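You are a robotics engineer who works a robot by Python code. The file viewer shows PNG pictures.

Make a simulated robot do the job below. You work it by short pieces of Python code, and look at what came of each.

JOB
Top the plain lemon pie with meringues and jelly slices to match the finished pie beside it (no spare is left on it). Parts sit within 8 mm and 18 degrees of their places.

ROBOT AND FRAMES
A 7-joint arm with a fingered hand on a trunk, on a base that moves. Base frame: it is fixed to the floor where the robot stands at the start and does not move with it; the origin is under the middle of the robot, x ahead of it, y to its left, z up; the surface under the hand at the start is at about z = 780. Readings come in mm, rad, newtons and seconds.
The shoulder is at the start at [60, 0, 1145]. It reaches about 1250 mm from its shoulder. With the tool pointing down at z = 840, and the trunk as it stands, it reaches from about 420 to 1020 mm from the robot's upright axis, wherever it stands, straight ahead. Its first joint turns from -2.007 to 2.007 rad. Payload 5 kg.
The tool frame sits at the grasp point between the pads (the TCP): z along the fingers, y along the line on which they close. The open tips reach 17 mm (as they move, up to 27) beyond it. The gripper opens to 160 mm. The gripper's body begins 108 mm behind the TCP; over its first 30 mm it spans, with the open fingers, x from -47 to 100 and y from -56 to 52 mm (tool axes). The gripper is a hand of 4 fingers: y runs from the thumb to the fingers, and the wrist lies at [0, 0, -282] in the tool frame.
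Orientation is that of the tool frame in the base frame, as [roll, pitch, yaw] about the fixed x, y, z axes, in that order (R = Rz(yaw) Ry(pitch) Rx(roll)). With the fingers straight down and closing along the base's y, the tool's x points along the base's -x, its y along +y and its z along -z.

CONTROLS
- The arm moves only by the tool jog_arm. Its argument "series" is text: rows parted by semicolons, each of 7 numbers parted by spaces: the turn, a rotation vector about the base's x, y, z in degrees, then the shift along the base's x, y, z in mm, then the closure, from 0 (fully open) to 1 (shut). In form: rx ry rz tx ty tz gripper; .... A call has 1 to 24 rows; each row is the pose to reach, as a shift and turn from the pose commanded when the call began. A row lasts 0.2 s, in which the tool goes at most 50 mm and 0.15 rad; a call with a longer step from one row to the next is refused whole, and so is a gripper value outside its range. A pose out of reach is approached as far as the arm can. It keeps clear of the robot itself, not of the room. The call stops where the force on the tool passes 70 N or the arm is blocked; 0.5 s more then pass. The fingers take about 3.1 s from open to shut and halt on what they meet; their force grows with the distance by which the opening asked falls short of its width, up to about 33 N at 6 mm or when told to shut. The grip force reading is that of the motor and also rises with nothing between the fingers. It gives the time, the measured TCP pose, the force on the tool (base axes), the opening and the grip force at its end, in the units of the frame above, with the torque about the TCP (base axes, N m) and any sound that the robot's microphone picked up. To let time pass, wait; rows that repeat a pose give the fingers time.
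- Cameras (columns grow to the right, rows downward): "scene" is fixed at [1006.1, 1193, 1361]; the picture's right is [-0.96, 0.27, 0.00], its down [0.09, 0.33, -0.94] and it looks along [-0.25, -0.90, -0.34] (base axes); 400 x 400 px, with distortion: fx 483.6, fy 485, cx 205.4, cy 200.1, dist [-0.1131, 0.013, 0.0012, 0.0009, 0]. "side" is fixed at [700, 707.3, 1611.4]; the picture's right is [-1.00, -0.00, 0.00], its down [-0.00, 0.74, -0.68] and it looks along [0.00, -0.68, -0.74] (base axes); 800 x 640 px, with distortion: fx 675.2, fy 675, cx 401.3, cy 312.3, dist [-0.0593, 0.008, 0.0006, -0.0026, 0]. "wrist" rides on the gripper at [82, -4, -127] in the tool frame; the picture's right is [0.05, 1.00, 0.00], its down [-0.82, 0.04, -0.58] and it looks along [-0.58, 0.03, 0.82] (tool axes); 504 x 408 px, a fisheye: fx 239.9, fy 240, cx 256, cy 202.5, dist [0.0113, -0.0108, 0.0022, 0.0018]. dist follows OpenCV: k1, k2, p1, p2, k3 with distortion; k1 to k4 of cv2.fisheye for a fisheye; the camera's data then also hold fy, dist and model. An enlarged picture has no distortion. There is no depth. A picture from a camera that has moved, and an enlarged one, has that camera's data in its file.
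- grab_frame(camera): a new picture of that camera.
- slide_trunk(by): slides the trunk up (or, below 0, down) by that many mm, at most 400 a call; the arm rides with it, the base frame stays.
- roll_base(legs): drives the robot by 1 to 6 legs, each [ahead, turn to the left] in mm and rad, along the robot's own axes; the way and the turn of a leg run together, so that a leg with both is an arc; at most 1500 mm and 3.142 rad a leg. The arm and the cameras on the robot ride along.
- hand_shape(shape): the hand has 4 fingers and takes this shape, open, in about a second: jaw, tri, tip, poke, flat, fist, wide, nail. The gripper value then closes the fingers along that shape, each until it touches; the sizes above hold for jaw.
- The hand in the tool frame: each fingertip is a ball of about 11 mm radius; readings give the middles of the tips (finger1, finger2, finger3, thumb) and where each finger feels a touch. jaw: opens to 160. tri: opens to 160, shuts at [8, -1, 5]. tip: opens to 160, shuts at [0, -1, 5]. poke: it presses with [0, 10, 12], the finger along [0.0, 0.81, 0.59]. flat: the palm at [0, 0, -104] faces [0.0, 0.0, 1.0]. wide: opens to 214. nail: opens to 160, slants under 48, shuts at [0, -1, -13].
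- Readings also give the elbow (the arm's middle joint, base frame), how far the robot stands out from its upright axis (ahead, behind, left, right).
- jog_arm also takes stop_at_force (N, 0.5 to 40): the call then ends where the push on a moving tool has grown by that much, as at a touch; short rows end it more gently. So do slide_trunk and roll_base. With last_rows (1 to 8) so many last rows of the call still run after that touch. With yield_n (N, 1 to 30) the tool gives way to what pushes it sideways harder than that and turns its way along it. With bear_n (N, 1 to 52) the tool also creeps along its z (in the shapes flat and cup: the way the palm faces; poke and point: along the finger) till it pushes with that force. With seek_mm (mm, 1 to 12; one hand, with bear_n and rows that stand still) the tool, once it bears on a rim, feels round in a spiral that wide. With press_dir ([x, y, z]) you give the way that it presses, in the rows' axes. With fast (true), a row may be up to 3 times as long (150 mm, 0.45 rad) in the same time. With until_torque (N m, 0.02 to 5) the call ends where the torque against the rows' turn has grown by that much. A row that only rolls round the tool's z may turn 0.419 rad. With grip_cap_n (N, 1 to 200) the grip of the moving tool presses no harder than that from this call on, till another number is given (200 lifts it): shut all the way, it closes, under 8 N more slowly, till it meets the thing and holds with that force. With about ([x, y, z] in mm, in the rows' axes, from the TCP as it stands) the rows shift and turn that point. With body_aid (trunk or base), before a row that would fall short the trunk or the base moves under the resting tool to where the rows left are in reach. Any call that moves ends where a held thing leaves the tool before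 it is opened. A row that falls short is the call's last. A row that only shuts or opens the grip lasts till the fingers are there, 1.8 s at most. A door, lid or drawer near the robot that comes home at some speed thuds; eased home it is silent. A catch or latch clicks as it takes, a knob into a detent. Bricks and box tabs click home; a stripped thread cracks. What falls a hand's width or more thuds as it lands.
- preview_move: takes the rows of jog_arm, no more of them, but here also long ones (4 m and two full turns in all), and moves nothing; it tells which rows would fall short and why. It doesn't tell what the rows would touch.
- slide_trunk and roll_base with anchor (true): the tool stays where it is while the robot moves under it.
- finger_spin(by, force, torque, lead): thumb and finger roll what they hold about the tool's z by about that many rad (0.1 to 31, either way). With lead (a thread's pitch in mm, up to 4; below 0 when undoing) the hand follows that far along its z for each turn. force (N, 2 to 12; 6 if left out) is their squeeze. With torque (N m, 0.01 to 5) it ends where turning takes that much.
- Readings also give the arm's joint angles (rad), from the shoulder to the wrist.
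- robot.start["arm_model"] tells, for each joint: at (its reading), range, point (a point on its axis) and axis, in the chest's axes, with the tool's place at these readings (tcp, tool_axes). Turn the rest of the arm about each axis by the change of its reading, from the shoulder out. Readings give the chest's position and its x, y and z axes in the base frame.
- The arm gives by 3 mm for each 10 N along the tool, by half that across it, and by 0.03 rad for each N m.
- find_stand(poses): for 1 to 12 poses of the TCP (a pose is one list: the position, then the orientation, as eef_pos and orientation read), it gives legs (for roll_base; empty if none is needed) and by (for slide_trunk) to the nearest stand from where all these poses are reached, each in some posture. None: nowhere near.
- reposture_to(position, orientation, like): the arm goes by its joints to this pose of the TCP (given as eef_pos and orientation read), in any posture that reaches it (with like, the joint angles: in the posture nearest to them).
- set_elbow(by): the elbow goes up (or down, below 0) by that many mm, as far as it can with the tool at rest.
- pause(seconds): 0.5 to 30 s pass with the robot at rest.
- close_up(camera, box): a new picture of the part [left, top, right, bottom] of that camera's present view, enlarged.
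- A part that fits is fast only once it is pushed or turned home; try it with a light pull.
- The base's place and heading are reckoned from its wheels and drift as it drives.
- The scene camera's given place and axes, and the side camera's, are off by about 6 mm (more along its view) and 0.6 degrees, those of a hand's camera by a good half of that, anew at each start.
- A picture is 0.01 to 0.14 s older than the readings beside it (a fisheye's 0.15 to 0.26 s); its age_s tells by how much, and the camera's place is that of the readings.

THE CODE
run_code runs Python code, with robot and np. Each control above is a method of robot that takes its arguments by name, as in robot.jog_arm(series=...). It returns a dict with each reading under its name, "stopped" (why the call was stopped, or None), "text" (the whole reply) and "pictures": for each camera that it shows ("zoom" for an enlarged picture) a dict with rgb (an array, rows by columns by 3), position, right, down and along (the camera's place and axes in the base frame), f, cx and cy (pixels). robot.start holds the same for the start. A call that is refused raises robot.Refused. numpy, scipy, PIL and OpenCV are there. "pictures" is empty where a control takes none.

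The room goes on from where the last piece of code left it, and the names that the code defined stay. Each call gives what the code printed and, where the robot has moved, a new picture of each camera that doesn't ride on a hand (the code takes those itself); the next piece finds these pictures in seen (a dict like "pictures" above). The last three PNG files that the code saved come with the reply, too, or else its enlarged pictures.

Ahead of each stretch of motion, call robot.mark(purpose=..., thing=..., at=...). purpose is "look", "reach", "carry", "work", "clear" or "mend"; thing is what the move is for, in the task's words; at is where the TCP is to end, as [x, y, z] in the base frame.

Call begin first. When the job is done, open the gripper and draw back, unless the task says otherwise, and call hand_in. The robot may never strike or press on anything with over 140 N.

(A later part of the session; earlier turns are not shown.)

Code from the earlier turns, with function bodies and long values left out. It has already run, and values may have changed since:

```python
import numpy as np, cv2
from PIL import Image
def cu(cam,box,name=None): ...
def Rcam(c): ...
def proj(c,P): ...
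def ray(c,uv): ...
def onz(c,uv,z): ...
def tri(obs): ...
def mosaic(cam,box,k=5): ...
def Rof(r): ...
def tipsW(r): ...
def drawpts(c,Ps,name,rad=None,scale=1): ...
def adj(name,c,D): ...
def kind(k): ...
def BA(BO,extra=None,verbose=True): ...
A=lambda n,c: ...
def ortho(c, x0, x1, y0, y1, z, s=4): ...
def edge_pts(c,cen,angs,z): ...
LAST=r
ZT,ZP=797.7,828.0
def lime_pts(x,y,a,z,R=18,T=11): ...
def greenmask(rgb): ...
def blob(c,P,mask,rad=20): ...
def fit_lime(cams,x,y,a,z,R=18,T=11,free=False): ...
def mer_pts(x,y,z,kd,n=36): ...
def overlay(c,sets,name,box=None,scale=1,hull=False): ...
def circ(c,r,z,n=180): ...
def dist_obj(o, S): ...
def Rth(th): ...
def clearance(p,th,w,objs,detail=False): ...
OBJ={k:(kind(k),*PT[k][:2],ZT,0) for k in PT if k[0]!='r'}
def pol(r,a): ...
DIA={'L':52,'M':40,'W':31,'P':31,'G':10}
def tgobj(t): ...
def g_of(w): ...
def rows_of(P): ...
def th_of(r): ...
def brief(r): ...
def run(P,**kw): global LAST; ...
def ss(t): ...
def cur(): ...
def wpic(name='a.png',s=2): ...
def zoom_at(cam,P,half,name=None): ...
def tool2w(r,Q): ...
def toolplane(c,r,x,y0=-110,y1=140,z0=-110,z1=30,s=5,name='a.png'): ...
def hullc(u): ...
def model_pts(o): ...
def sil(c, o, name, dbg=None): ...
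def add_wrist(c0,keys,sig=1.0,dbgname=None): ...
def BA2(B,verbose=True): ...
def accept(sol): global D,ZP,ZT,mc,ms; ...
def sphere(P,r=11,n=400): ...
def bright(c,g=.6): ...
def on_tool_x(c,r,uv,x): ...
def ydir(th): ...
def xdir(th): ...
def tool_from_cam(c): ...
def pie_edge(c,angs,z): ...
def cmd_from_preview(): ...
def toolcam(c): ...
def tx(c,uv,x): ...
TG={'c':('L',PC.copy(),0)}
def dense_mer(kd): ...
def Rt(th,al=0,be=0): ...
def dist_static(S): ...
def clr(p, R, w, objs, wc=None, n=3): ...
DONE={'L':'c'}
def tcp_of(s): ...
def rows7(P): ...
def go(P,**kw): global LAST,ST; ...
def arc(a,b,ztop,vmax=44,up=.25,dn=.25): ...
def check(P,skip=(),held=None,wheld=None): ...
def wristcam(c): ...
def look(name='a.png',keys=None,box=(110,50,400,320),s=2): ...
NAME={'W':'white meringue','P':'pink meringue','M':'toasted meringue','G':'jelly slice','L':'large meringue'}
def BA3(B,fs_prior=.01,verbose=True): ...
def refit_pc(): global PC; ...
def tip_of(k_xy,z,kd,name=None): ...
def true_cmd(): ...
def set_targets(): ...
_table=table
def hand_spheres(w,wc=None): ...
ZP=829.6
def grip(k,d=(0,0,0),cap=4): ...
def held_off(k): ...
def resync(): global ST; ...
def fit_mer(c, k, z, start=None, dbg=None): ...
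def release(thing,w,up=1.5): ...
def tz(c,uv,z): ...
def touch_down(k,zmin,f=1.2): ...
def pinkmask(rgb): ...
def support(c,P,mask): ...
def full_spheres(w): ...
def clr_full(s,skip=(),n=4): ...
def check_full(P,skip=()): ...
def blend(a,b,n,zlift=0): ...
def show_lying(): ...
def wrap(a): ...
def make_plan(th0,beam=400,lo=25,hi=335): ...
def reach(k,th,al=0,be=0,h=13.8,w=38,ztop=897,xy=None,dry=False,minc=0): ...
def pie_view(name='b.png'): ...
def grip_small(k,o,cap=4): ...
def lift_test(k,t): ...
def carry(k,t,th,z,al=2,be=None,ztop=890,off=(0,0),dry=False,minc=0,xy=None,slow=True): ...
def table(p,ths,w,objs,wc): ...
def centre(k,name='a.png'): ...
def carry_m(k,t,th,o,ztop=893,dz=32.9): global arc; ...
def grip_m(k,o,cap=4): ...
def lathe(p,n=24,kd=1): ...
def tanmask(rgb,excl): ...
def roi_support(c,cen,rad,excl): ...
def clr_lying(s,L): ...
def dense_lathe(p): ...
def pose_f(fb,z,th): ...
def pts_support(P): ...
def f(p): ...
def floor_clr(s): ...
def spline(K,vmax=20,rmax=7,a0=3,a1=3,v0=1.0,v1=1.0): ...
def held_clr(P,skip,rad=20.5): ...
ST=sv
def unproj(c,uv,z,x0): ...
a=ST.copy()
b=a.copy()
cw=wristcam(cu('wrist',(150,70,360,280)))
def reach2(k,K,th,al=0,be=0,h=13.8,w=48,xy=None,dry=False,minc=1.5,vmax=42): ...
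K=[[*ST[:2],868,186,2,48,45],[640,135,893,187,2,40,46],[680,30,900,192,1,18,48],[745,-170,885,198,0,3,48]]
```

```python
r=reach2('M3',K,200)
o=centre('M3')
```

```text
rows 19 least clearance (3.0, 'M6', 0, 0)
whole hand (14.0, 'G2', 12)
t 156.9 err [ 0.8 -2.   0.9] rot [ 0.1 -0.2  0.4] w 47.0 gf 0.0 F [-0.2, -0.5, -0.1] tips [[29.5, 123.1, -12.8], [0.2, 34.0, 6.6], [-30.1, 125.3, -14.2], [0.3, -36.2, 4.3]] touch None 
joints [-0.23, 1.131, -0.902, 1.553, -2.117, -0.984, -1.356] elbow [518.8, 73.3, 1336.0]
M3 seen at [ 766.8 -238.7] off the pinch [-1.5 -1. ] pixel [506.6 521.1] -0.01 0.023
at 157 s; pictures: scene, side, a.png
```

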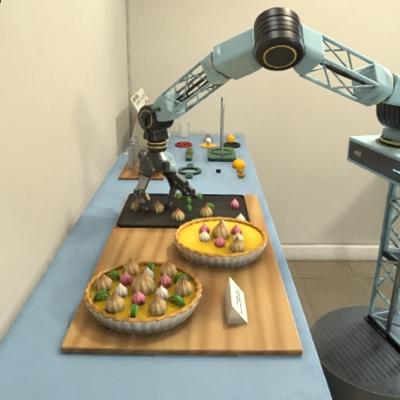

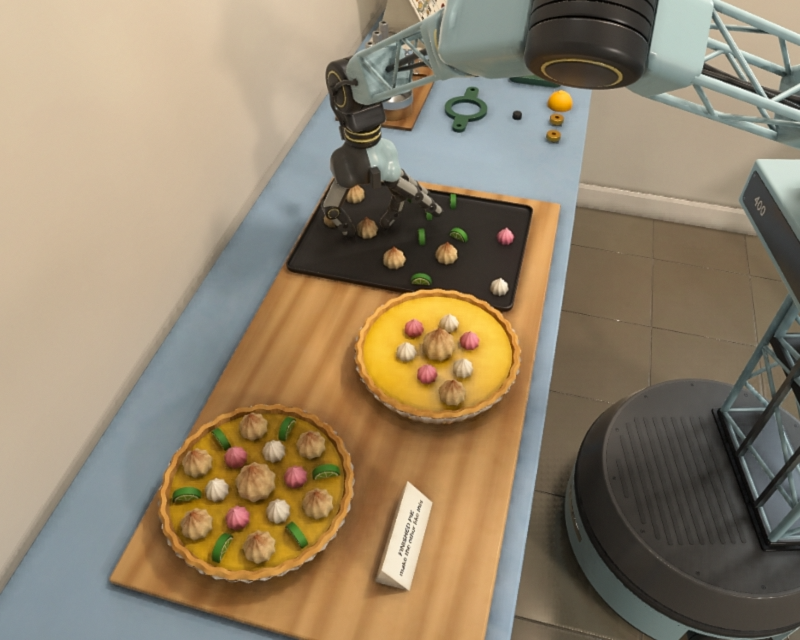

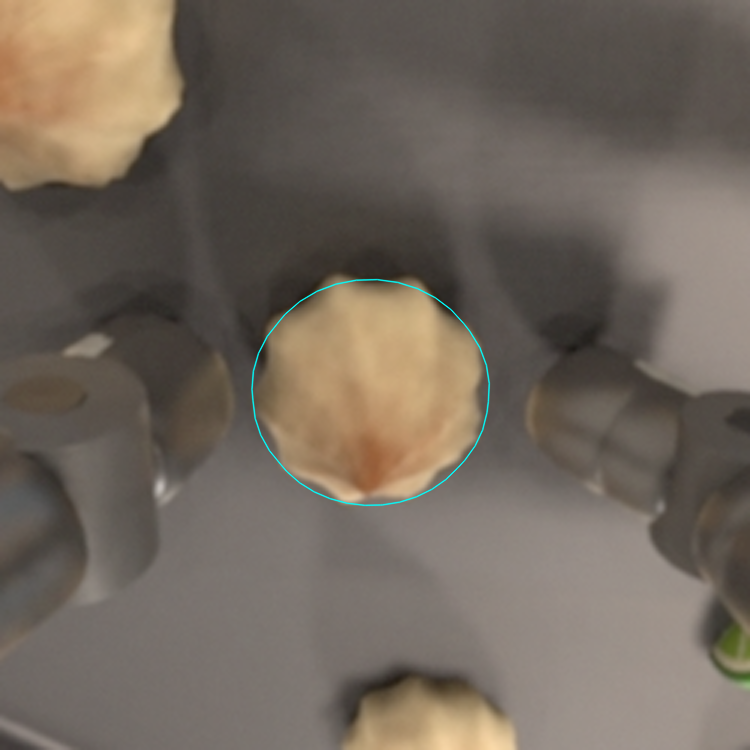

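```python
_hs0=hand_spheres;SQ=False
def hand_spheres(w,wc=None):
    S=_hs0(w,wc)
    if SQ: S=np.r_[S,[[x,95-t*.42,5.2-t*.9,11+t/20] for x in(30,-30) for t in(0,15,30)],[[x,101.5,1.6,11] for x in(30,-30)]]
    return S
def table(p,ths,w,objs,wc):
    pie=p[2]>825
    return _table(np.array(p)+[0,0,1.8 if pie else 0],ths,w-1,objs,wc,4 if pie else 0)
SQ=True
for th in (196,200,204,207,210,214):
    s=ST.copy();s[3]=th;s[:2]+=o[0]*xdir(200)+o[1]*ydir(200);print(th,clr(s[:3],Rt(th),48,{k:v for k,v in OBJ.items() if k!='M3'},33))
for t in ('m0','m2','m3','m4','m5'):
    ths=np.arange(25,336,5);objs={j:v for j,v in OBJ.items() if j in DONE};objs.update({j:tgobj(j) for j in ('m0','m2','m3','m4','m5') if j!=t})
    tb=table([*TG[t][1],ZP+13.5],ths,44,objs,25);m=np.min(list(tb.values()),0)
    print(t,[(int(a),round(float(b),1)) for a,b in zip(ths,m) if b>2.5])
plan=make_plan(200,800)
```

```text
196 [(-10.2, 'G4', 27), (3.1, 'G2', 12), (20.7, 'M2', 6)]
200 [(-4.9, 'G4', 27), (7.2, 'G2', 18), (16.6, 'G1', 30)]
204 [(1.2, 'G4', 27), (10.4, 'G1', 12), (12.2, 'G2', 18)]
207 [(5.9, 'G4', 27), (6.6, 'G1', 12), (9.8, 'G2', 15)]
210 [(4.5, 'G1', 12), (5.1, 'G2', 15), (10.8, 'G4', 27)]
214 [(0.1, 'G2', 15), (4.5, 'G1', 12), (17.3, 'G4', 27)]
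m0 [(110, 4.0), (330, 3.0)]
m2 [(90, 4.3)]
m3 [(150, 4.1), (290, 4.0)]
m4 [(210, 4.3)]
m5 [(50, 3.1), (270, 4.3)]
341.2979009238586
('M4', 'm2', 235.0, 260.0, 7.4, 6.5)
('M5', 'm0', 280.0, 300.0, 9.0, 6.2)
('M1', 'm3', 300.0, 320.0, 11.7, 6.5)
('M3', 'm5', 255.0, 240.0, 12.1, 6.2)
('M2', 'm4', 230.0, 210.0, 9.1, 4.3)
('G4', 'g2', 182.3, 220.3, 11.1, 20.0)
('G6', 'g5', 255.6, 220.3, -0.9, 20.0)
('G3', 'g4', 176.5, 160.3, 3.7, 20.0)
('G2', 'g1', 180.9, 160.3, -3.2, 20.0)
('G1', 'g0', 135.2, 100.3, -0.5, 20.0)
('G5', 'g3', 51.7, 100.3, 29.2, 20.0)
at 157 s; pictures: none, as the robot has not moved
```

```python
def place_tab(t,als=(4,5.5,7),ths=None,others=None,w=44):
    a=TG[t][2];objs={j:v for j,v in OBJ.items() if j in DONE}
    objs.update({j:tgobj(j) for j in (others if others is not None else ('m0','m2','m3','m4','m5')) if j!=t and j not in DONE.values()})
    objs.update({j:v for j,v in OBJ.items() if j not in DONE})
    for al in als:
        z=ZP+13.9+33.3*np.sin(np.radians(al));out=[]
        for th in (ths if ths is not None else [x for b in(a-450,a-270,a-90,a+90,a+270) for x in b+np.arange(-30,31,5) if 25<x<335]):
            c=clr([*TG[t][1],z],Rt(th,al),w,objs,33,1)[0]
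            if c[0]>3: out.append((round(th),c[0]))
        print(t,al,out)
for t in('m4','m3','m2','m5','m0'): place_tab(t)
```

```text
m4 4 [(205, 3.1), (210, 4.4)]
m4 5.5 [(195, 5.8), (200, 5.8), (205, 6.3), (210, 4.8)]
m4 7 [(190, 4.1), (195, 9.2), (200, 9.2), (205, 7.5), (210, 4.8)]
m3 4 [(145, 3.1), (150, 4.1), (290, 4.4), (295, 3.1)]
m3 5.5 [(135, 5.8), (140, 5.8), (145, 6.3), (150, 4.1), (290, 5.0), (295, 6.3), (300, 5.8), (305, 5.8)]
m3 7 [(130, 4.1), (135, 9.2), (140, 9.2), (145, 6.9), (150, 4.1), (290, 5.0), (295, 7.7), (300, 9.2), (305, 9.2), (310, 4.1)]
m2 4 [(85, 3.1), (90, 4.4), (235, 3.1)]
m2 5.5 [(75, 5.8), (80, 5.8), (85, 6.3), (90, 5.4), (95, 3.7), (235, 5.4), (240, 5.8), (245, 5.8)]
m2 7 [(70, 4.0), (75, 9.2), (80, 9.2), (85, 8.3), (90, 6.5), (95, 4.0), (235, 5.4), (240, 8.2), (245, 9.2), (250, 4.1)]
m5 4 [(50, 3.5), (55, 3.1), (265, 3.1), (270, 4.4)]
m5 5.5 [(50, 3.5), (55, 6.3), (60, 5.8), (65, 5.8), (255, 5.8), (260, 5.8), (265, 6.3), (270, 5.4), (275, 3.4)]
m5 7 [(50, 3.5), (55, 6.3), (60, 9.0), (65, 9.2), (70, 4.1), (250, 4.1), (255, 9.2), (260, 9.2), (265, 8.3), (270, 6.1), (275, 3.5)]
m0 4 [(110, 4.4), (115, 3.1), (325, 3.1)]
m0 5.5 [(105, 3.3), (110, 5.4), (115, 6.3), (120, 5.8), (125, 5.8), (315, 5.8), (320, 5.8), (325, 5.8)]
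m0 7 [(105, 3.3), (110, 6.0), (115, 8.3), (120, 9.2), (125, 9.2), (130, 4.1), (310, 4.1), (315, 9.2), (320, 8.5), (325, 5.8)]
at 157 s; pictures: none, as the robot has not moved
```

```python
def grip_m(k,o,cap=7.5,th=None):
    a=ST.copy();a[:2]+=o[0]*xdir(ST[3])+o[1]*ydir(ST[3]);th0=ST[3]
    if th is not None: a[3]=th
    t=LAST.get('touch');on=t is not None and t[3] is not None and t[3][2]>15
    if not on:
        P=[np.r_[a[:2],a[2]-d,a[3:]] for d in(.2,1.0,1.8,2.6,3.4)]
        if abs(a[3]-th0)>2: m=(ST+P[0])/2;m[2]=ST[2];P=[m]+P
        r=go(P,stop_at_force=1.5)
        if r['stopped']:
            if abs((th_of(r)-a[3]+180)%360-180)>1.5: print('stopped early');resync();return False
            ST[:2]=a[:2];ST[:3]+=true_cmd()
        a=ST.copy()
    q=a.copy();q[6]=25;q[2]+=max(0,LAST['ft_force'][2]-1)*.3
    r=go([q,q,q],grip_cap_n=cap);print(ST[:3].round(1))
    t=r.get('touch');ok=t is not None and t[1] is not None and t[3] is not None and 30<r['width']<39 and r['grasp_force']>cap*.6
    print('held' if ok else 'NOT HELD');return ok
ok=grip_m('M3',o,7.5,207)
if ok: cen=lift_test('M3','m4')
cw=cu('wrist',(150,70,360,280));Image.fromarray(bright(cw,.7)['rgb']).save('a.png')
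```

```text
STOPPED at [ 765.96942208 -237.60191813  812.30339052]
t 158.5 err [-0. -0. -0.] rot [ 0.1 -0.1 -0.1] w 47.0 gf 0.1 F [-0.2, 0.0, 0.7] tips [[29.5, 123.1, -12.8], [0.2, 34.0, 6.6], [-30.1, 125.3, -14.2], [0.6, -37.3, 4.6]] touch [None, [0.3, 33.0, 18.6], None, None] stopped in row 5: the force on the tool changed by as much as was asked; the commanded pose now lies on the row's line, as far along as the tool got
   > stopped in row 5: the force on the tool changed by as much as was asked; the commanded pose now lies on the row's line, as far along as the tool got
t 159.6 err [-0.3 -0.3  0.9] rot [ 0.1 -0.1 -0.1] w 35.0 gf 7.5 F [0.04, 0.0, 0.64] tips [[29.8, 110.5, -4.3], [-0.5, 27.3, 6.2], [-30.3, 114.1, -5.8], [-0.7, -28.8, 4.0]] touch [None, [2.0, 19.8, 6.2], None, [0.4, -19.6, 5.4]] 
[ 766.2 -237.3  811.1]
held
t 161.1 err [-2.   0.3  1.3] rot [ 0.1 -0.1 -0.1] w 34.8 gf 7.5 F [0.5, -0.1, 0.2] tips [[30.7, 94.2, 4.2], [-0.5, 27.3, 6.2], [-29.7, 95.2, 5.5], [-0.7, -28.8, 4.0]] touch [None, [1.0, 18.4, 6.5], None, [1.4, -19.0, 4.4]] 
pixel after lift [520.4 520.4]
at 161 s; pictures: scene, side, a.png
```

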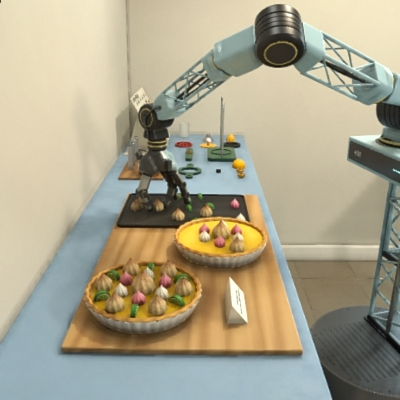

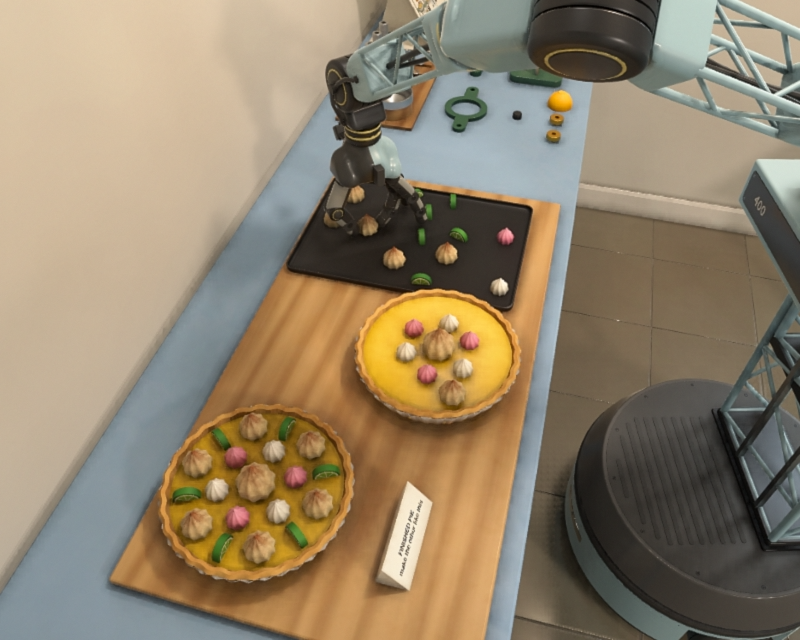

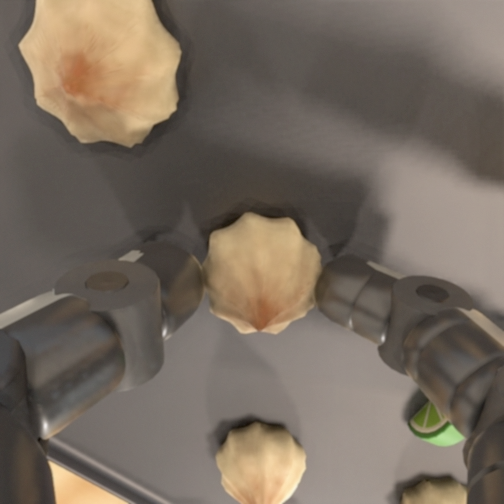

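```python
def carry2(k,t,th,z,al=5.5,be=0,ztop=872,off=(0.5,2.2),via=None,dry=False,minc=2,xy=None,vmin=26,hmin=8):
    global SQ
    SQ=True;a=ST.copy()
    b=ST.copy();b[:2]=(TG[t][1] if xy is None else np.array(xy))-off[0]*xdir(th)-off[1]*ydir(th);b[2:6]=z,th,al,be
    pts=[a[:2]]+[np.array(v[:2],float) for v in (via or [])]+[b[:2]];L=np.r_[0,np.cumsum(np.linalg.norm(np.diff(pts,axis=0),axis=1))]
    def at(s,zz):
        q=a+(b-a)*np.clip((s-8)/(L[-1]-20),0,1);q[:2]=[np.interp(s,L,np.array(pts)[:,j]) for j in(0,1)];q[2]=zz;return q
    K=[a,at(1,a[2]+20),at(28,ztop-12)]+([at(L[i+1],v[2] if len(v)>2 else ztop) for i,v in enumerate(via)] if via else [at(L[-1]/2,ztop)])+[at(L[-1]-30,ztop-1),at(L[-1]-2,min(ztop-8,z+14)),b]
    for v in np.arange(vmin,46,1.):
        P=spline(K,vmax=v,rmax=7.5,a0=5,a1=4.5,v0=2,v1=.8)
        if len(P)<=24: break
    c=check(P,[k],None,LAST['width']+3)
    rr=DIA[k[0]]/2 if k[0]!='G' else 18;hc=(99,)
    Q=np.r_[[ST],P];Q=np.concatenate([Q[:-1]+(Q[1:]-Q[:-1])*u for u in(.25,.5,.75,1)])
    m=(np.linalg.norm(Q[:,:2]-ST[:2],axis=1)>6)&(np.linalg.norm(Q[:,:2]-b[:2],axis=1)>6)
    ang=np.linspace(0,2*np.pi,8,endpoint=False);S=np.concatenate([Q[m,:3]+[rr*f*np.cos(u),rr*f*np.sin(u),-15] for u in ang for f in(0,.5,.95)])
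    hc=min([(round(float(dist_obj(o,S).min()),1),j) for j,o in OBJ.items() if j!=k]+[(round(float(dist_static(S).min()),1),'static')])
    print('speed',v,'held part clears by',hc)
    tx_=robot.preview_move(series=rows7(P))['text'].split('\n')[0]
    if dry or c<minc or hc[0]<hmin or 'every row' not in tx_: print('not run',tx_);print(P.round(0));return
    robot.mark(purpose='carry',thing=NAME[k[0]],at=list(tcp_of(b)[0].round(1)));r=go(P)
    if not r['stopped']: OBJ[k]=tgobj(t);DONE[k]=t
    else: ST[3]=th_of(r);resync()
    return r
r=carry2('M3','m4',202,850.5,ztop=872)
if r and not r['stopped']: c=look('a.png',box=(150,70,360,280))
```

```text
rows 16 least clearance (8.4, 'G4', 27, 0)
speed 26.0 held part clears by (12.8, 'static')
t 164.8 err [-2.1  0.2 -1.1] rot [ 0.3 -0.4  0.4] w 34.7 gf 7.5 F [0.2, 0.2, -0.5] tips [[30.7, 94.2, 4.2], [-0.5, 27.3, 6.2], [-29.7, 95.2, 5.5], [-0.7, -28.8, 4.0]] touch [None, [0.6, 19.1, 5.9], None, [0.9, -18.4, 5.4]]
at 165 s; pictures: scene, side, a.png
```

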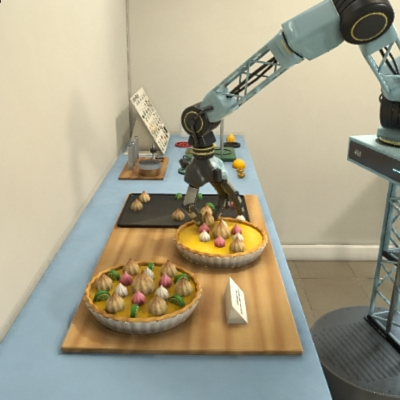

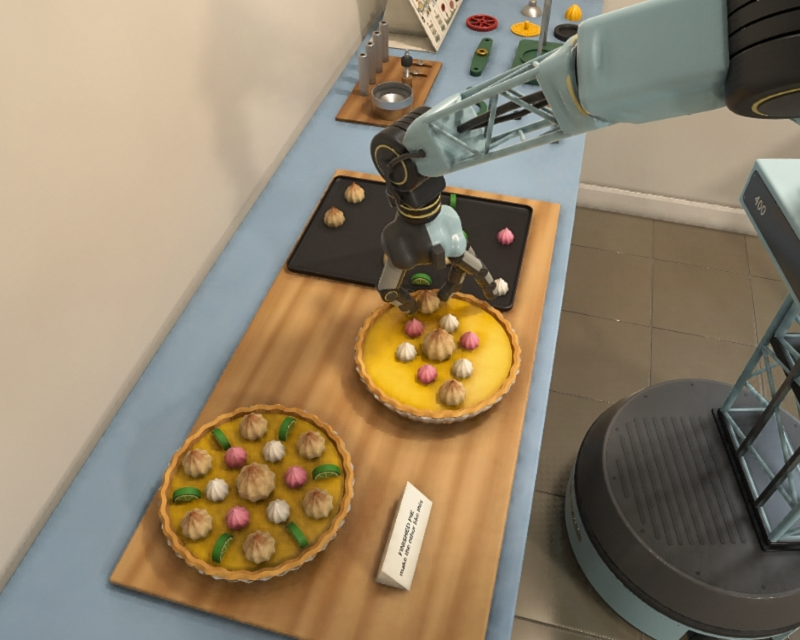

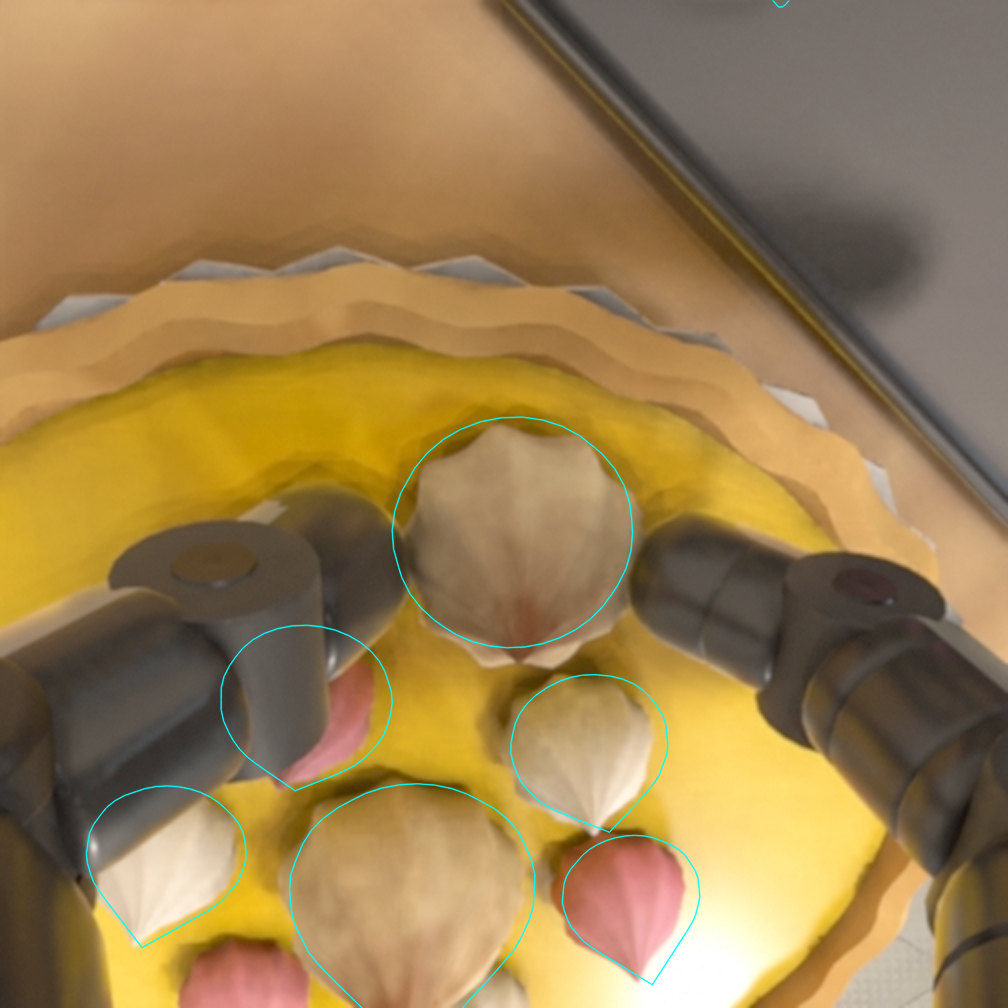

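```python
def touch_down2(zmin,f=1.4,d=(0,0)):
    a=ST.copy();a[:2]+=d[0]*xdir(ST[3])+d[1]*ydir(ST[3]);n=max(2,int(np.ceil((a[2]-zmin)/1.5)));P=[np.r_[a[:2],z,a[3:]] for z in np.linspace(a[2],zmin,n+1)[1:]]
    r=go(P,stop_at_force=f)
    if r['stopped']: ST[:2]=a[:2];ST[:3]+=true_cmd()
    print('down at',ST[:3].round(1));return r
r=touch_down2(844,1.4,(0.3,-2.0))
release(NAME['M'],44,up=.8);LASTPUT='M3'
c=look('a.png',box=(150,70,360,280))
```

```text
STOPPED at [668.8724135  -13.46941686 845.70622137]
t 166.3 err [-0. -0. -0.] rot [ 0.3 -0.4  0.4] w 34.8 gf 7.0 F [-0.4, 0.2, 1.0] tips [[30.7, 94.2, 4.2], [-0.5, 27.3, 6.2], [-29.7, 95.2, 5.5], [-0.7, -28.8, 4.0]] touch [None, [1.1, 20.0, 5.9], None, [1.8, -19.0, 6.0]] stopped in row 5: the force on the tool changed by as much as was asked; the commanded pose now lies on the row's line, as far along as the tool got
   > stopped in row 5: the force on the tool changed by as much as was asked; the commanded pose now lies on the row's line, as far along as the tool got
down at [669.1 -13.6 846.1]
t 168.2 err [ 0.2 -0.8  0.6] rot [ 0.3 -0.4  0.4] w 45.5 gf 0.1 F [0.6, 0.2, 0.1] tips [[29.8, 115.4, -7.0], [-0.2, 32.6, 6.4], [-29.6, 116.1, -6.1], [0.6, -35.2, 3.8]] touch None
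at 168 s; pictures: scene, side, a.png
```

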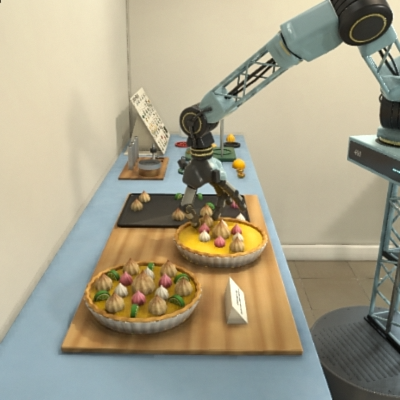

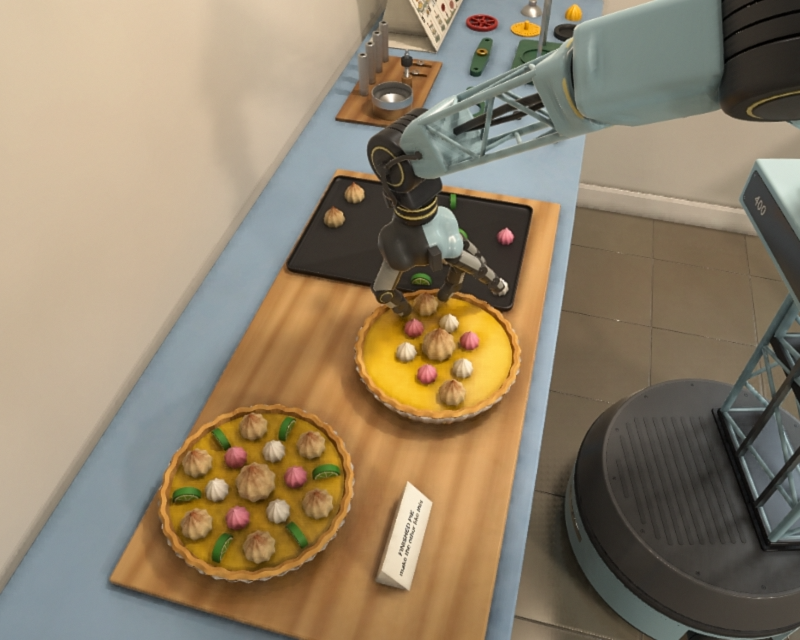

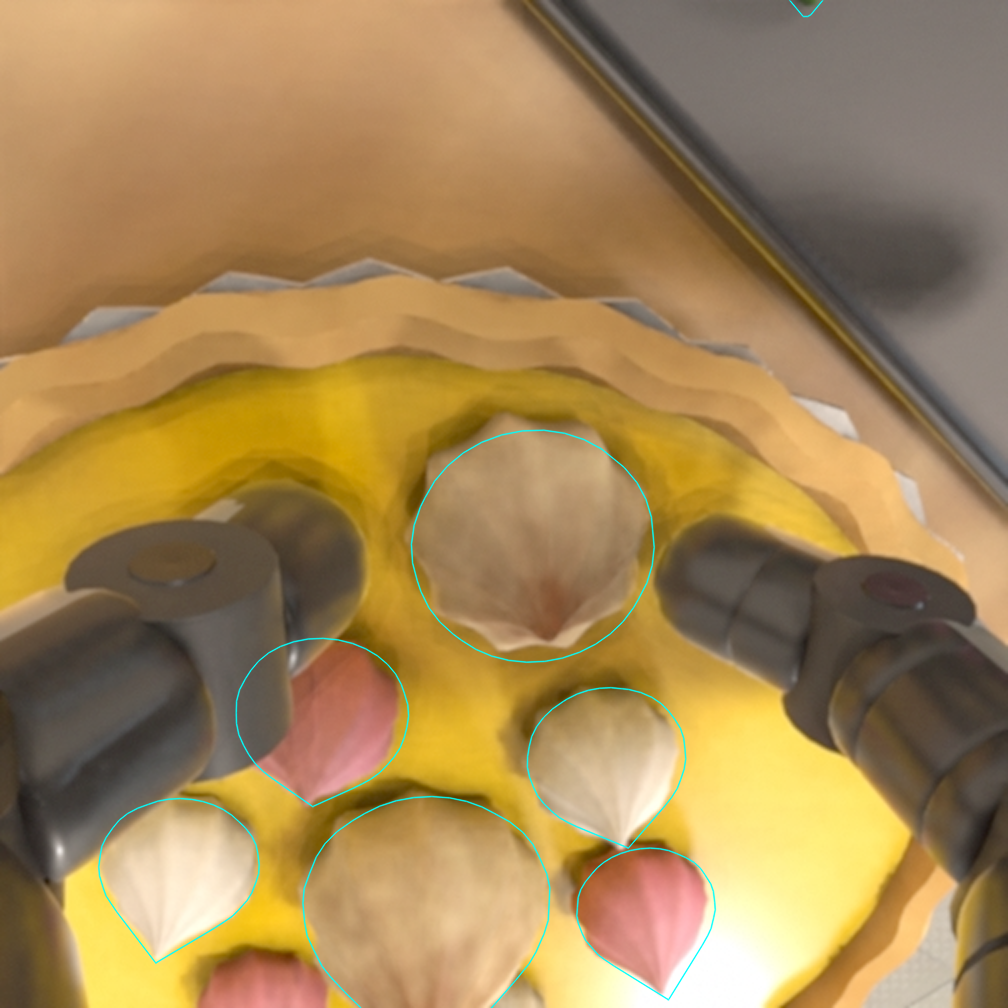

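```python
OBJ['M3']=(1,*(TG['m4'][1]+2*xdir(202)),ZP,0)
def table(p,ths,w,objs,wc):
    pie=p[2]>825
    return _table(np.array(p)+[0,0,3.4 if pie else 0],ths,w-1,objs,wc,5.5 if pie else 0)
plan=make_plan(ST[3],800)
for k in('M1','M2','M4','M5'):
    ths=np.arange(25,336,5);objs={j:v for j,v in OBJ.items() if j!=k}
    tb=table([*OBJ[k][1:3],ZT+13.5],ths,49,objs,33);m=np.min(list(tb.values()),0)
    print(k,[(int(a),round(float(b))) for a,b in zip(ths,m) if b>4])
```

```text
331.9310574242147
('M5', 'm3', 170.0, 145.0, 9.1, 6.0)
('M4', 'm0', 160.0, 115.0, 9.9, 6.2)
('M1', 'm2', 110.0, 85.0, 8.7, 6.0)
('M2', 'm5', 85.0, 55.0, 11.4, 6.1)
('G5', 'g3', 51.7, 100.3, 7.0, 20.0)
('G1', 'g1', 135.2, 160.3, -0.5, 20.0)
('G3', 'g4', 176.5, 160.3, 3.7, 20.0)
('G2', 'g2', 180.9, 220.3, -3.2, 20.0)
('G4', 'g5', 182.3, 220.3, 15.6, 20.0)
('G6', 'g0', 255.6, 280.3, -0.9, 20.0)
M1 [(100, 6), (105, 7), (110, 9), (115, 10), (120, 12), (125, 12), (130, 10), (135, 9), (140, 8), (145, 7), (230, 5), (235, 4), (275, 4), (280, 5), (285, 6), (290, 8), (295, 10), (300, 12), (305, 11), (310, 9), (315, 8), (320, 7), (325, 6), (330, 5), (335, 4)]
M2 [(50, 10), (55, 5), (85, 11), (90, 15), (95, 12), (100, 9), (105, 7), (110, 4), (280, 6)]
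M4 [(235, 7), (240, 7), (265, 5), (270, 11), (275, 18), (280, 15), (285, 12), (290, 10), (295, 8), (300, 7), (305, 6), (310, 6), (315, 7), (320, 8), (325, 10), (330, 9), (335, 13)]
M5 [(135, 7), (170, 9), (200, 4), (205, 6), (280, 9), (285, 7), (310, 4), (315, 4), (320, 5), (325, 7)]
at 168 s; pictures: none, as the robot has not moved
```

```python
SQ=False
K=[[*ST[:2],864,202,5.5,0,44],[667,-36,881,199,4.5,0,45],[645,-110,880,182,1.5,0,48]]
r=reach2('M5',K,170)
if r: o=centre('M5')
```

```text
rows 13 least clearance (1.6, 'M3', 0, 0)
whole hand (15.4, 'board', 0)
t 171.2 err [-1.   0.1  0.7] rot [ 0.4 -0.3 -0. ] w 48.8 gf 0.0 F [0.3, -0.8, 0.6] tips [[30.1, 124.7, -15.0], [0.1, 33.8, 6.1], [-29.8, 123.8, -14.6], [-0.6, -37.4, 4.0]] touch None 
joints [-0.442, 1.012, -0.969, 2.011, -1.936, -0.853, -1.079] elbow [466.5, 154.3, 1392.4]
M5 seen at [ 624.2 -169.6] off the pinch [-0.9 -1.2] pixel [505.9 518.7] -0.01 0.017
at 171 s; pictures: scene, side, a.png
```

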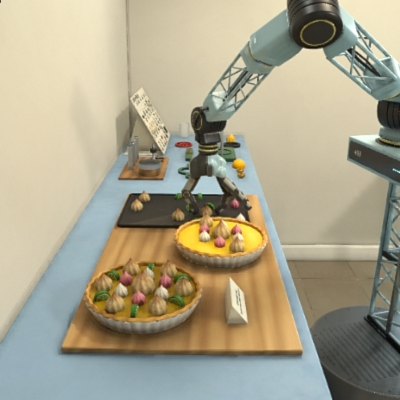

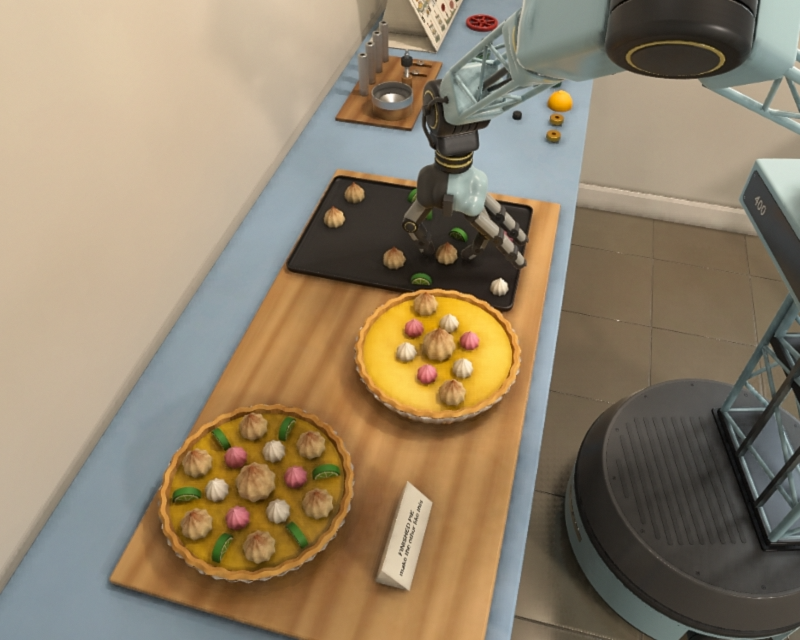

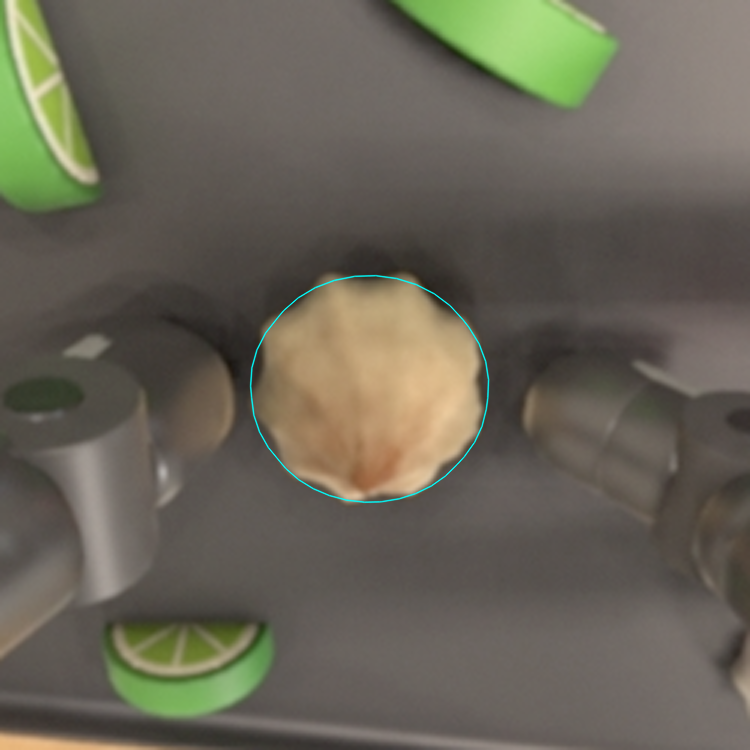

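```python
ok=grip_m('M5',o+[.6,0],7.5)
cen=lift_test('M5','m3') if ok else None
if cen is not None and abs(cen[0]-519)<9 and abs(cen[1]-519)<9:
    r=carry2('M5','m3',143,850.5,ztop=873,off=(0.8,2.8))
c=look('a.png',box=(150,70,360,280))
```

```text
STOPPED at [ 623.60482492 -168.8940462   811.30483128]
t 172.6 err [-0. -0. -0.] rot [ 0.4 -0.3 -0. ] w 48.9 gf 0.0 F [-0.3, 0.6, -0.4] tips [[30.1, 124.7, -15.0], [0.1, 33.8, 6.1], [-29.8, 123.8, -14.6], [-0.4, -36.3, 4.5]] touch [None, [5.8, 33.8, 17.8], None, None] stopped in row 4: the force on the tool changed by as much as was asked; the commanded pose now lies on the row's line, as far along as the tool got
   > stopped in row 4: the force on the tool changed by as much as was asked; the commanded pose now lies on the row's line, as far along as the tool got
t 173.7 err [-0.7  0.2  0. ] rot [ 0.3 -0.3 -0. ] w 35.0 gf 7.8 F [0.22, 0.29, 0.48] tips [[30.3, 114.8, -7.0], [0.3, 27.5, 5.9], [-29.7, 114.6, -7.2], [-0.3, -28.8, 4.0]] touch [None, [0.8, 17.3, 6.3], None, [-0.1, -19.4, 6.0]] 
[ 624.3 -169.2  811.3]
held
t 175.3 err [0.6 0.5 0.2] rot [ 0.4 -0.3 -0. ] w 34.9 gf 7.7 F [0.5, 0.3, 0.1] tips [[30.2, 99.0, 2.9], [0.3, 27.5, 5.9], [-30.2, 94.8, 5.9], [-0.3, -28.8, 4.0]] touch [None, [1.4, 17.1, 6.7], None, [-0.9, -18.9, 4.9]] 
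pixel after lift [513.9 519.3]
rows 14 least clearance (8.8, 'W2', 6, 13)
speed 26.0 held part clears by (14.6, 'static')
t 178.4 err [ 0.3  0.2 -0.5] rot [-0.2 -0.2  0.1] w 34.9 gf 7.6 F [0.5, 0.1, -0.2] tips [[30.2, 99.0, 2.9], [0.3, 27.5, 5.9], [-30.2, 94.8, 5.9], [-0.3, -28.8, 4.0]] touch [None, [1.0, 18.0, 6.0], None, [-1.5, -18.5, 4.9]]
at 178 s; pictures: scene, side, a.png
```

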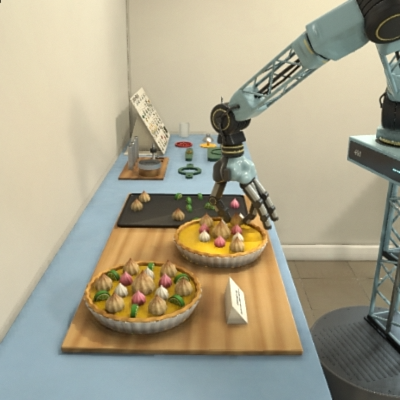

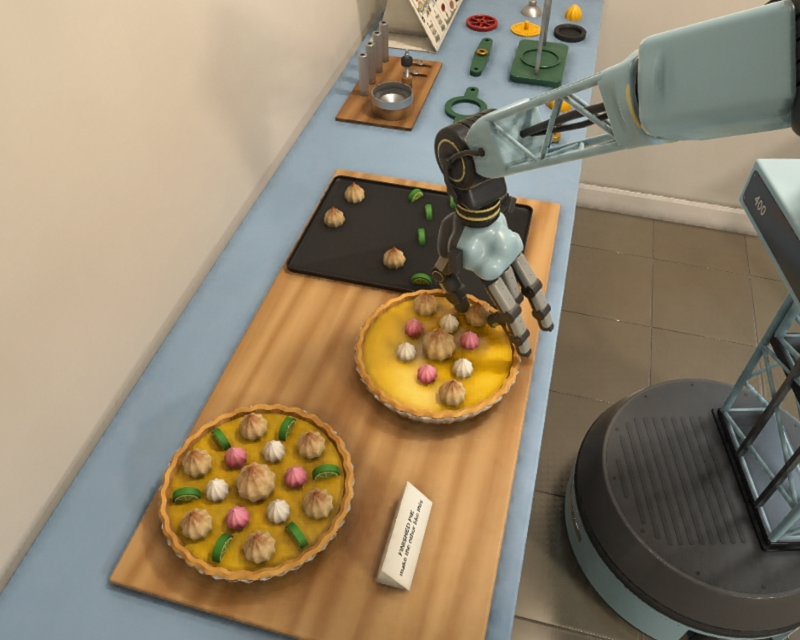

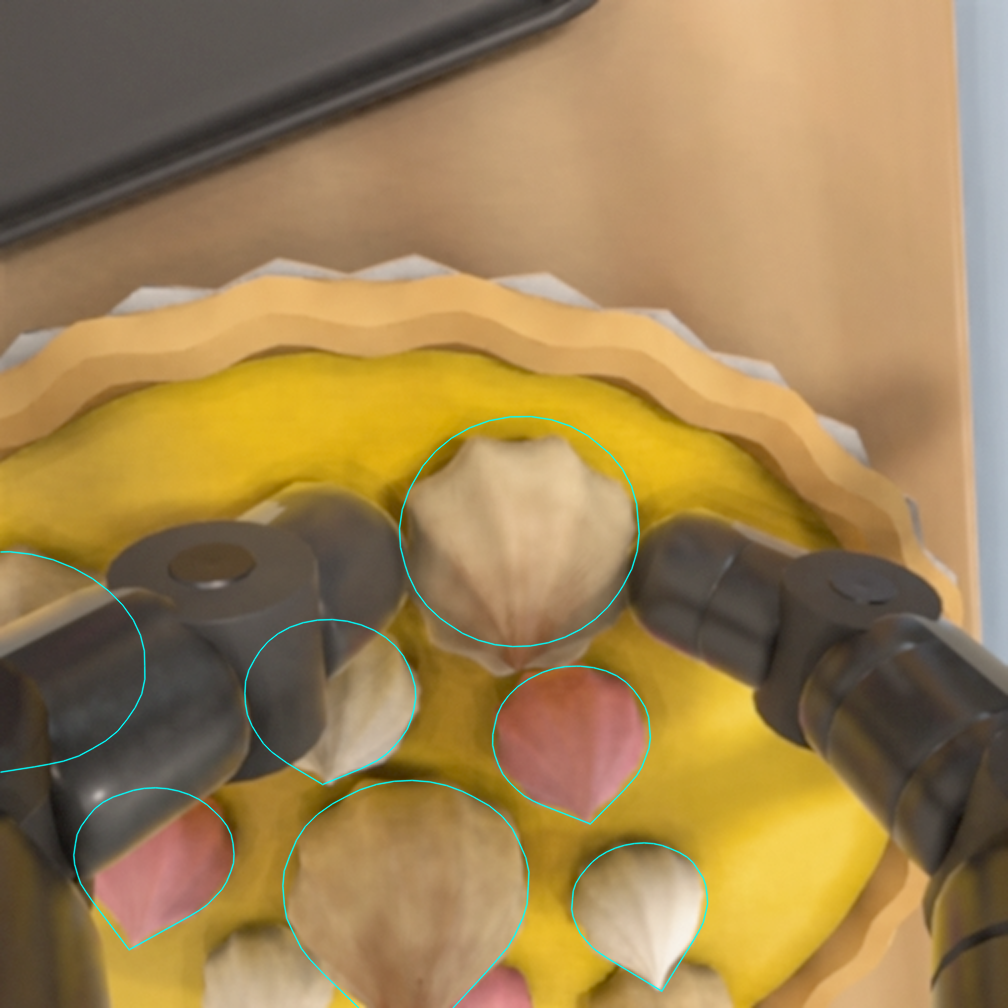

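```python
r=touch_down2(844,1.4,(0.3,-0.8))
release(NAME['M'],44,up=.8);LASTPUT='M5'
c=look('a.png',box=(150,70,360,280))
```

```text
STOPPED at [589.17012184  10.81095567 845.50455173]
t 180.1 err [-0.  0. -0.] rot [-0.1 -0.4  0.1] w 34.8 gf 7.5 F [0.5, -0.6, 0.8] tips [[30.2, 99.0, 2.9], [0.3, 27.5, 5.9], [-30.2, 94.8, 5.9], [-0.3, -28.8, 4.0]] touch [None, [1.6, 17.5, 6.4], None, [-0.1, -19.9, 5.6]] stopped in row 5: the force on the tool changed by as much as was asked; the commanded pose now lies on the row's line, as far along as the tool got
   > stopped in row 5: the force on the tool changed by as much as was asked; the commanded pose now lies on the row's line, as far along as the tool got
down at [588.   11.2 846. ]
t 182.0 err [-0.3 -0.2  0.6] rot [-0.1 -0.3  0.1] w 44.9 gf 0.0 F [0.2, -0.1, 0.3] tips [[29.3, 111.6, -4.9], [-0.3, 31.6, 5.6], [-29.9, 112.4, -4.1], [-0.1, -35.1, 4.4]] touch None
at 182 s; pictures: scene, side, a.png
```

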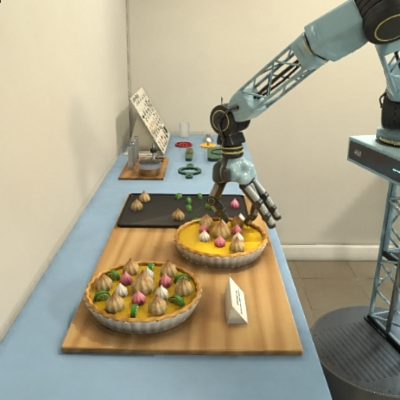

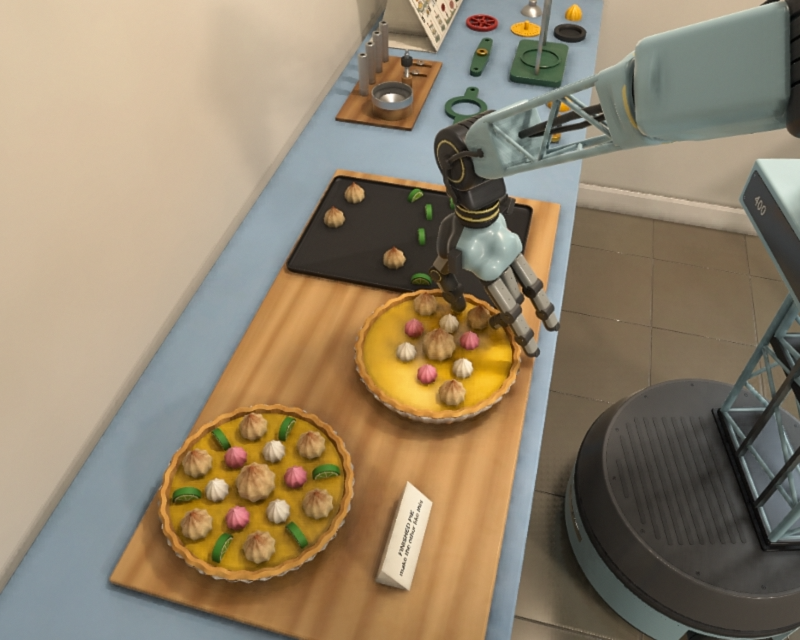

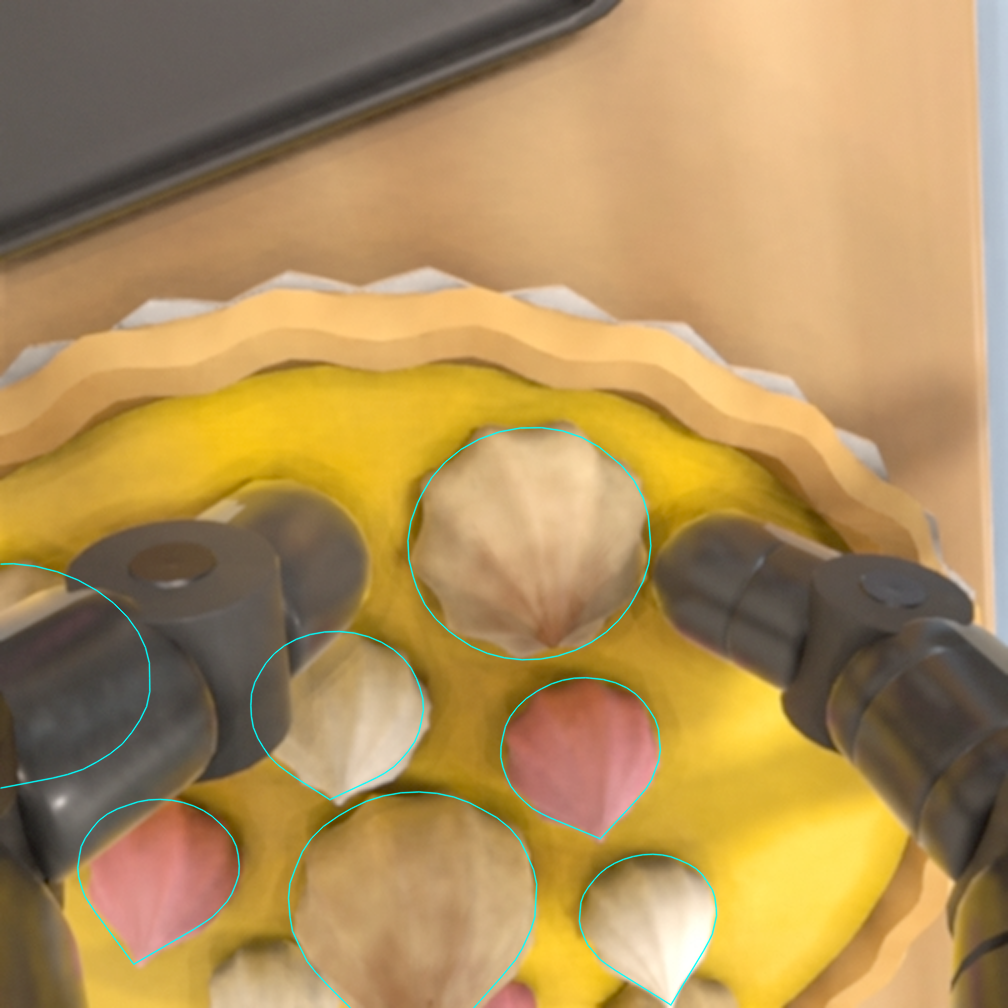

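```python
OBJ['M5']=(1,*(TG['m3'][1]+.8*xdir(143)),ZP,0)
SQ=True
print([(th,clr([*OBJ['M4'][1:3],ZT+13.5],Rt(th),49,{j:v for j,v in OBJ.items() if j!='M4'},33,1)[0][:2]) for th in range(140,185,4)])
SQ=False
K=[[*ST[:2],864,143,5.5,0,44],[594,-12,884,144,4.5,0,45],[650,-95,884,152,2,0,48]]
r=reach2('M4',K,161,minc=1)
if r: o=centre('M4')
```

```text
[(140, (-11.0, 'static')), (144, (-6.5, 'static')), (148, (-0.5, 'static')), (152, (4.6, 'static')), (156, (7.5, 'G6')), (160, (9.9, 'G6')), (164, (12.3, 'G6')), (168, (15.0, 'G6')), (172, (18.3, 'G6')), (176, (22.3, 'G6')), (180, (18.0, 'G5')), (184, (12.8, 'G5'))]
rows 14 least clearance (2.2, 'M5', 0, 0)
whole hand (15.2, 'M5', 0)
t 185.1 err [ 1.6  0.9 -0.6] rot [ 0.3 -0.1  0.1] w 48.9 gf 0.0 F [-0.3, -0.8, 0.9] tips [[29.7, 125.3, -14.6], [0.4, 34.6, 6.6], [-30.2, 123.6, -15.5], [-0.3, -37.6, 3.3]] touch [None, [4.6, 33.4, 18.9], None, None] 
joints [-0.433, 1.107, -0.976, 1.772, -1.993, -0.953, -0.731] elbow [490.3, 159.0, 1348.1]
M4 seen at [ 716. -160.] off the pinch [ 0.6 -0.7] pixel [508.2 513.1] -0.02 0.022
at 185 s; pictures: scene, side, a.png
```

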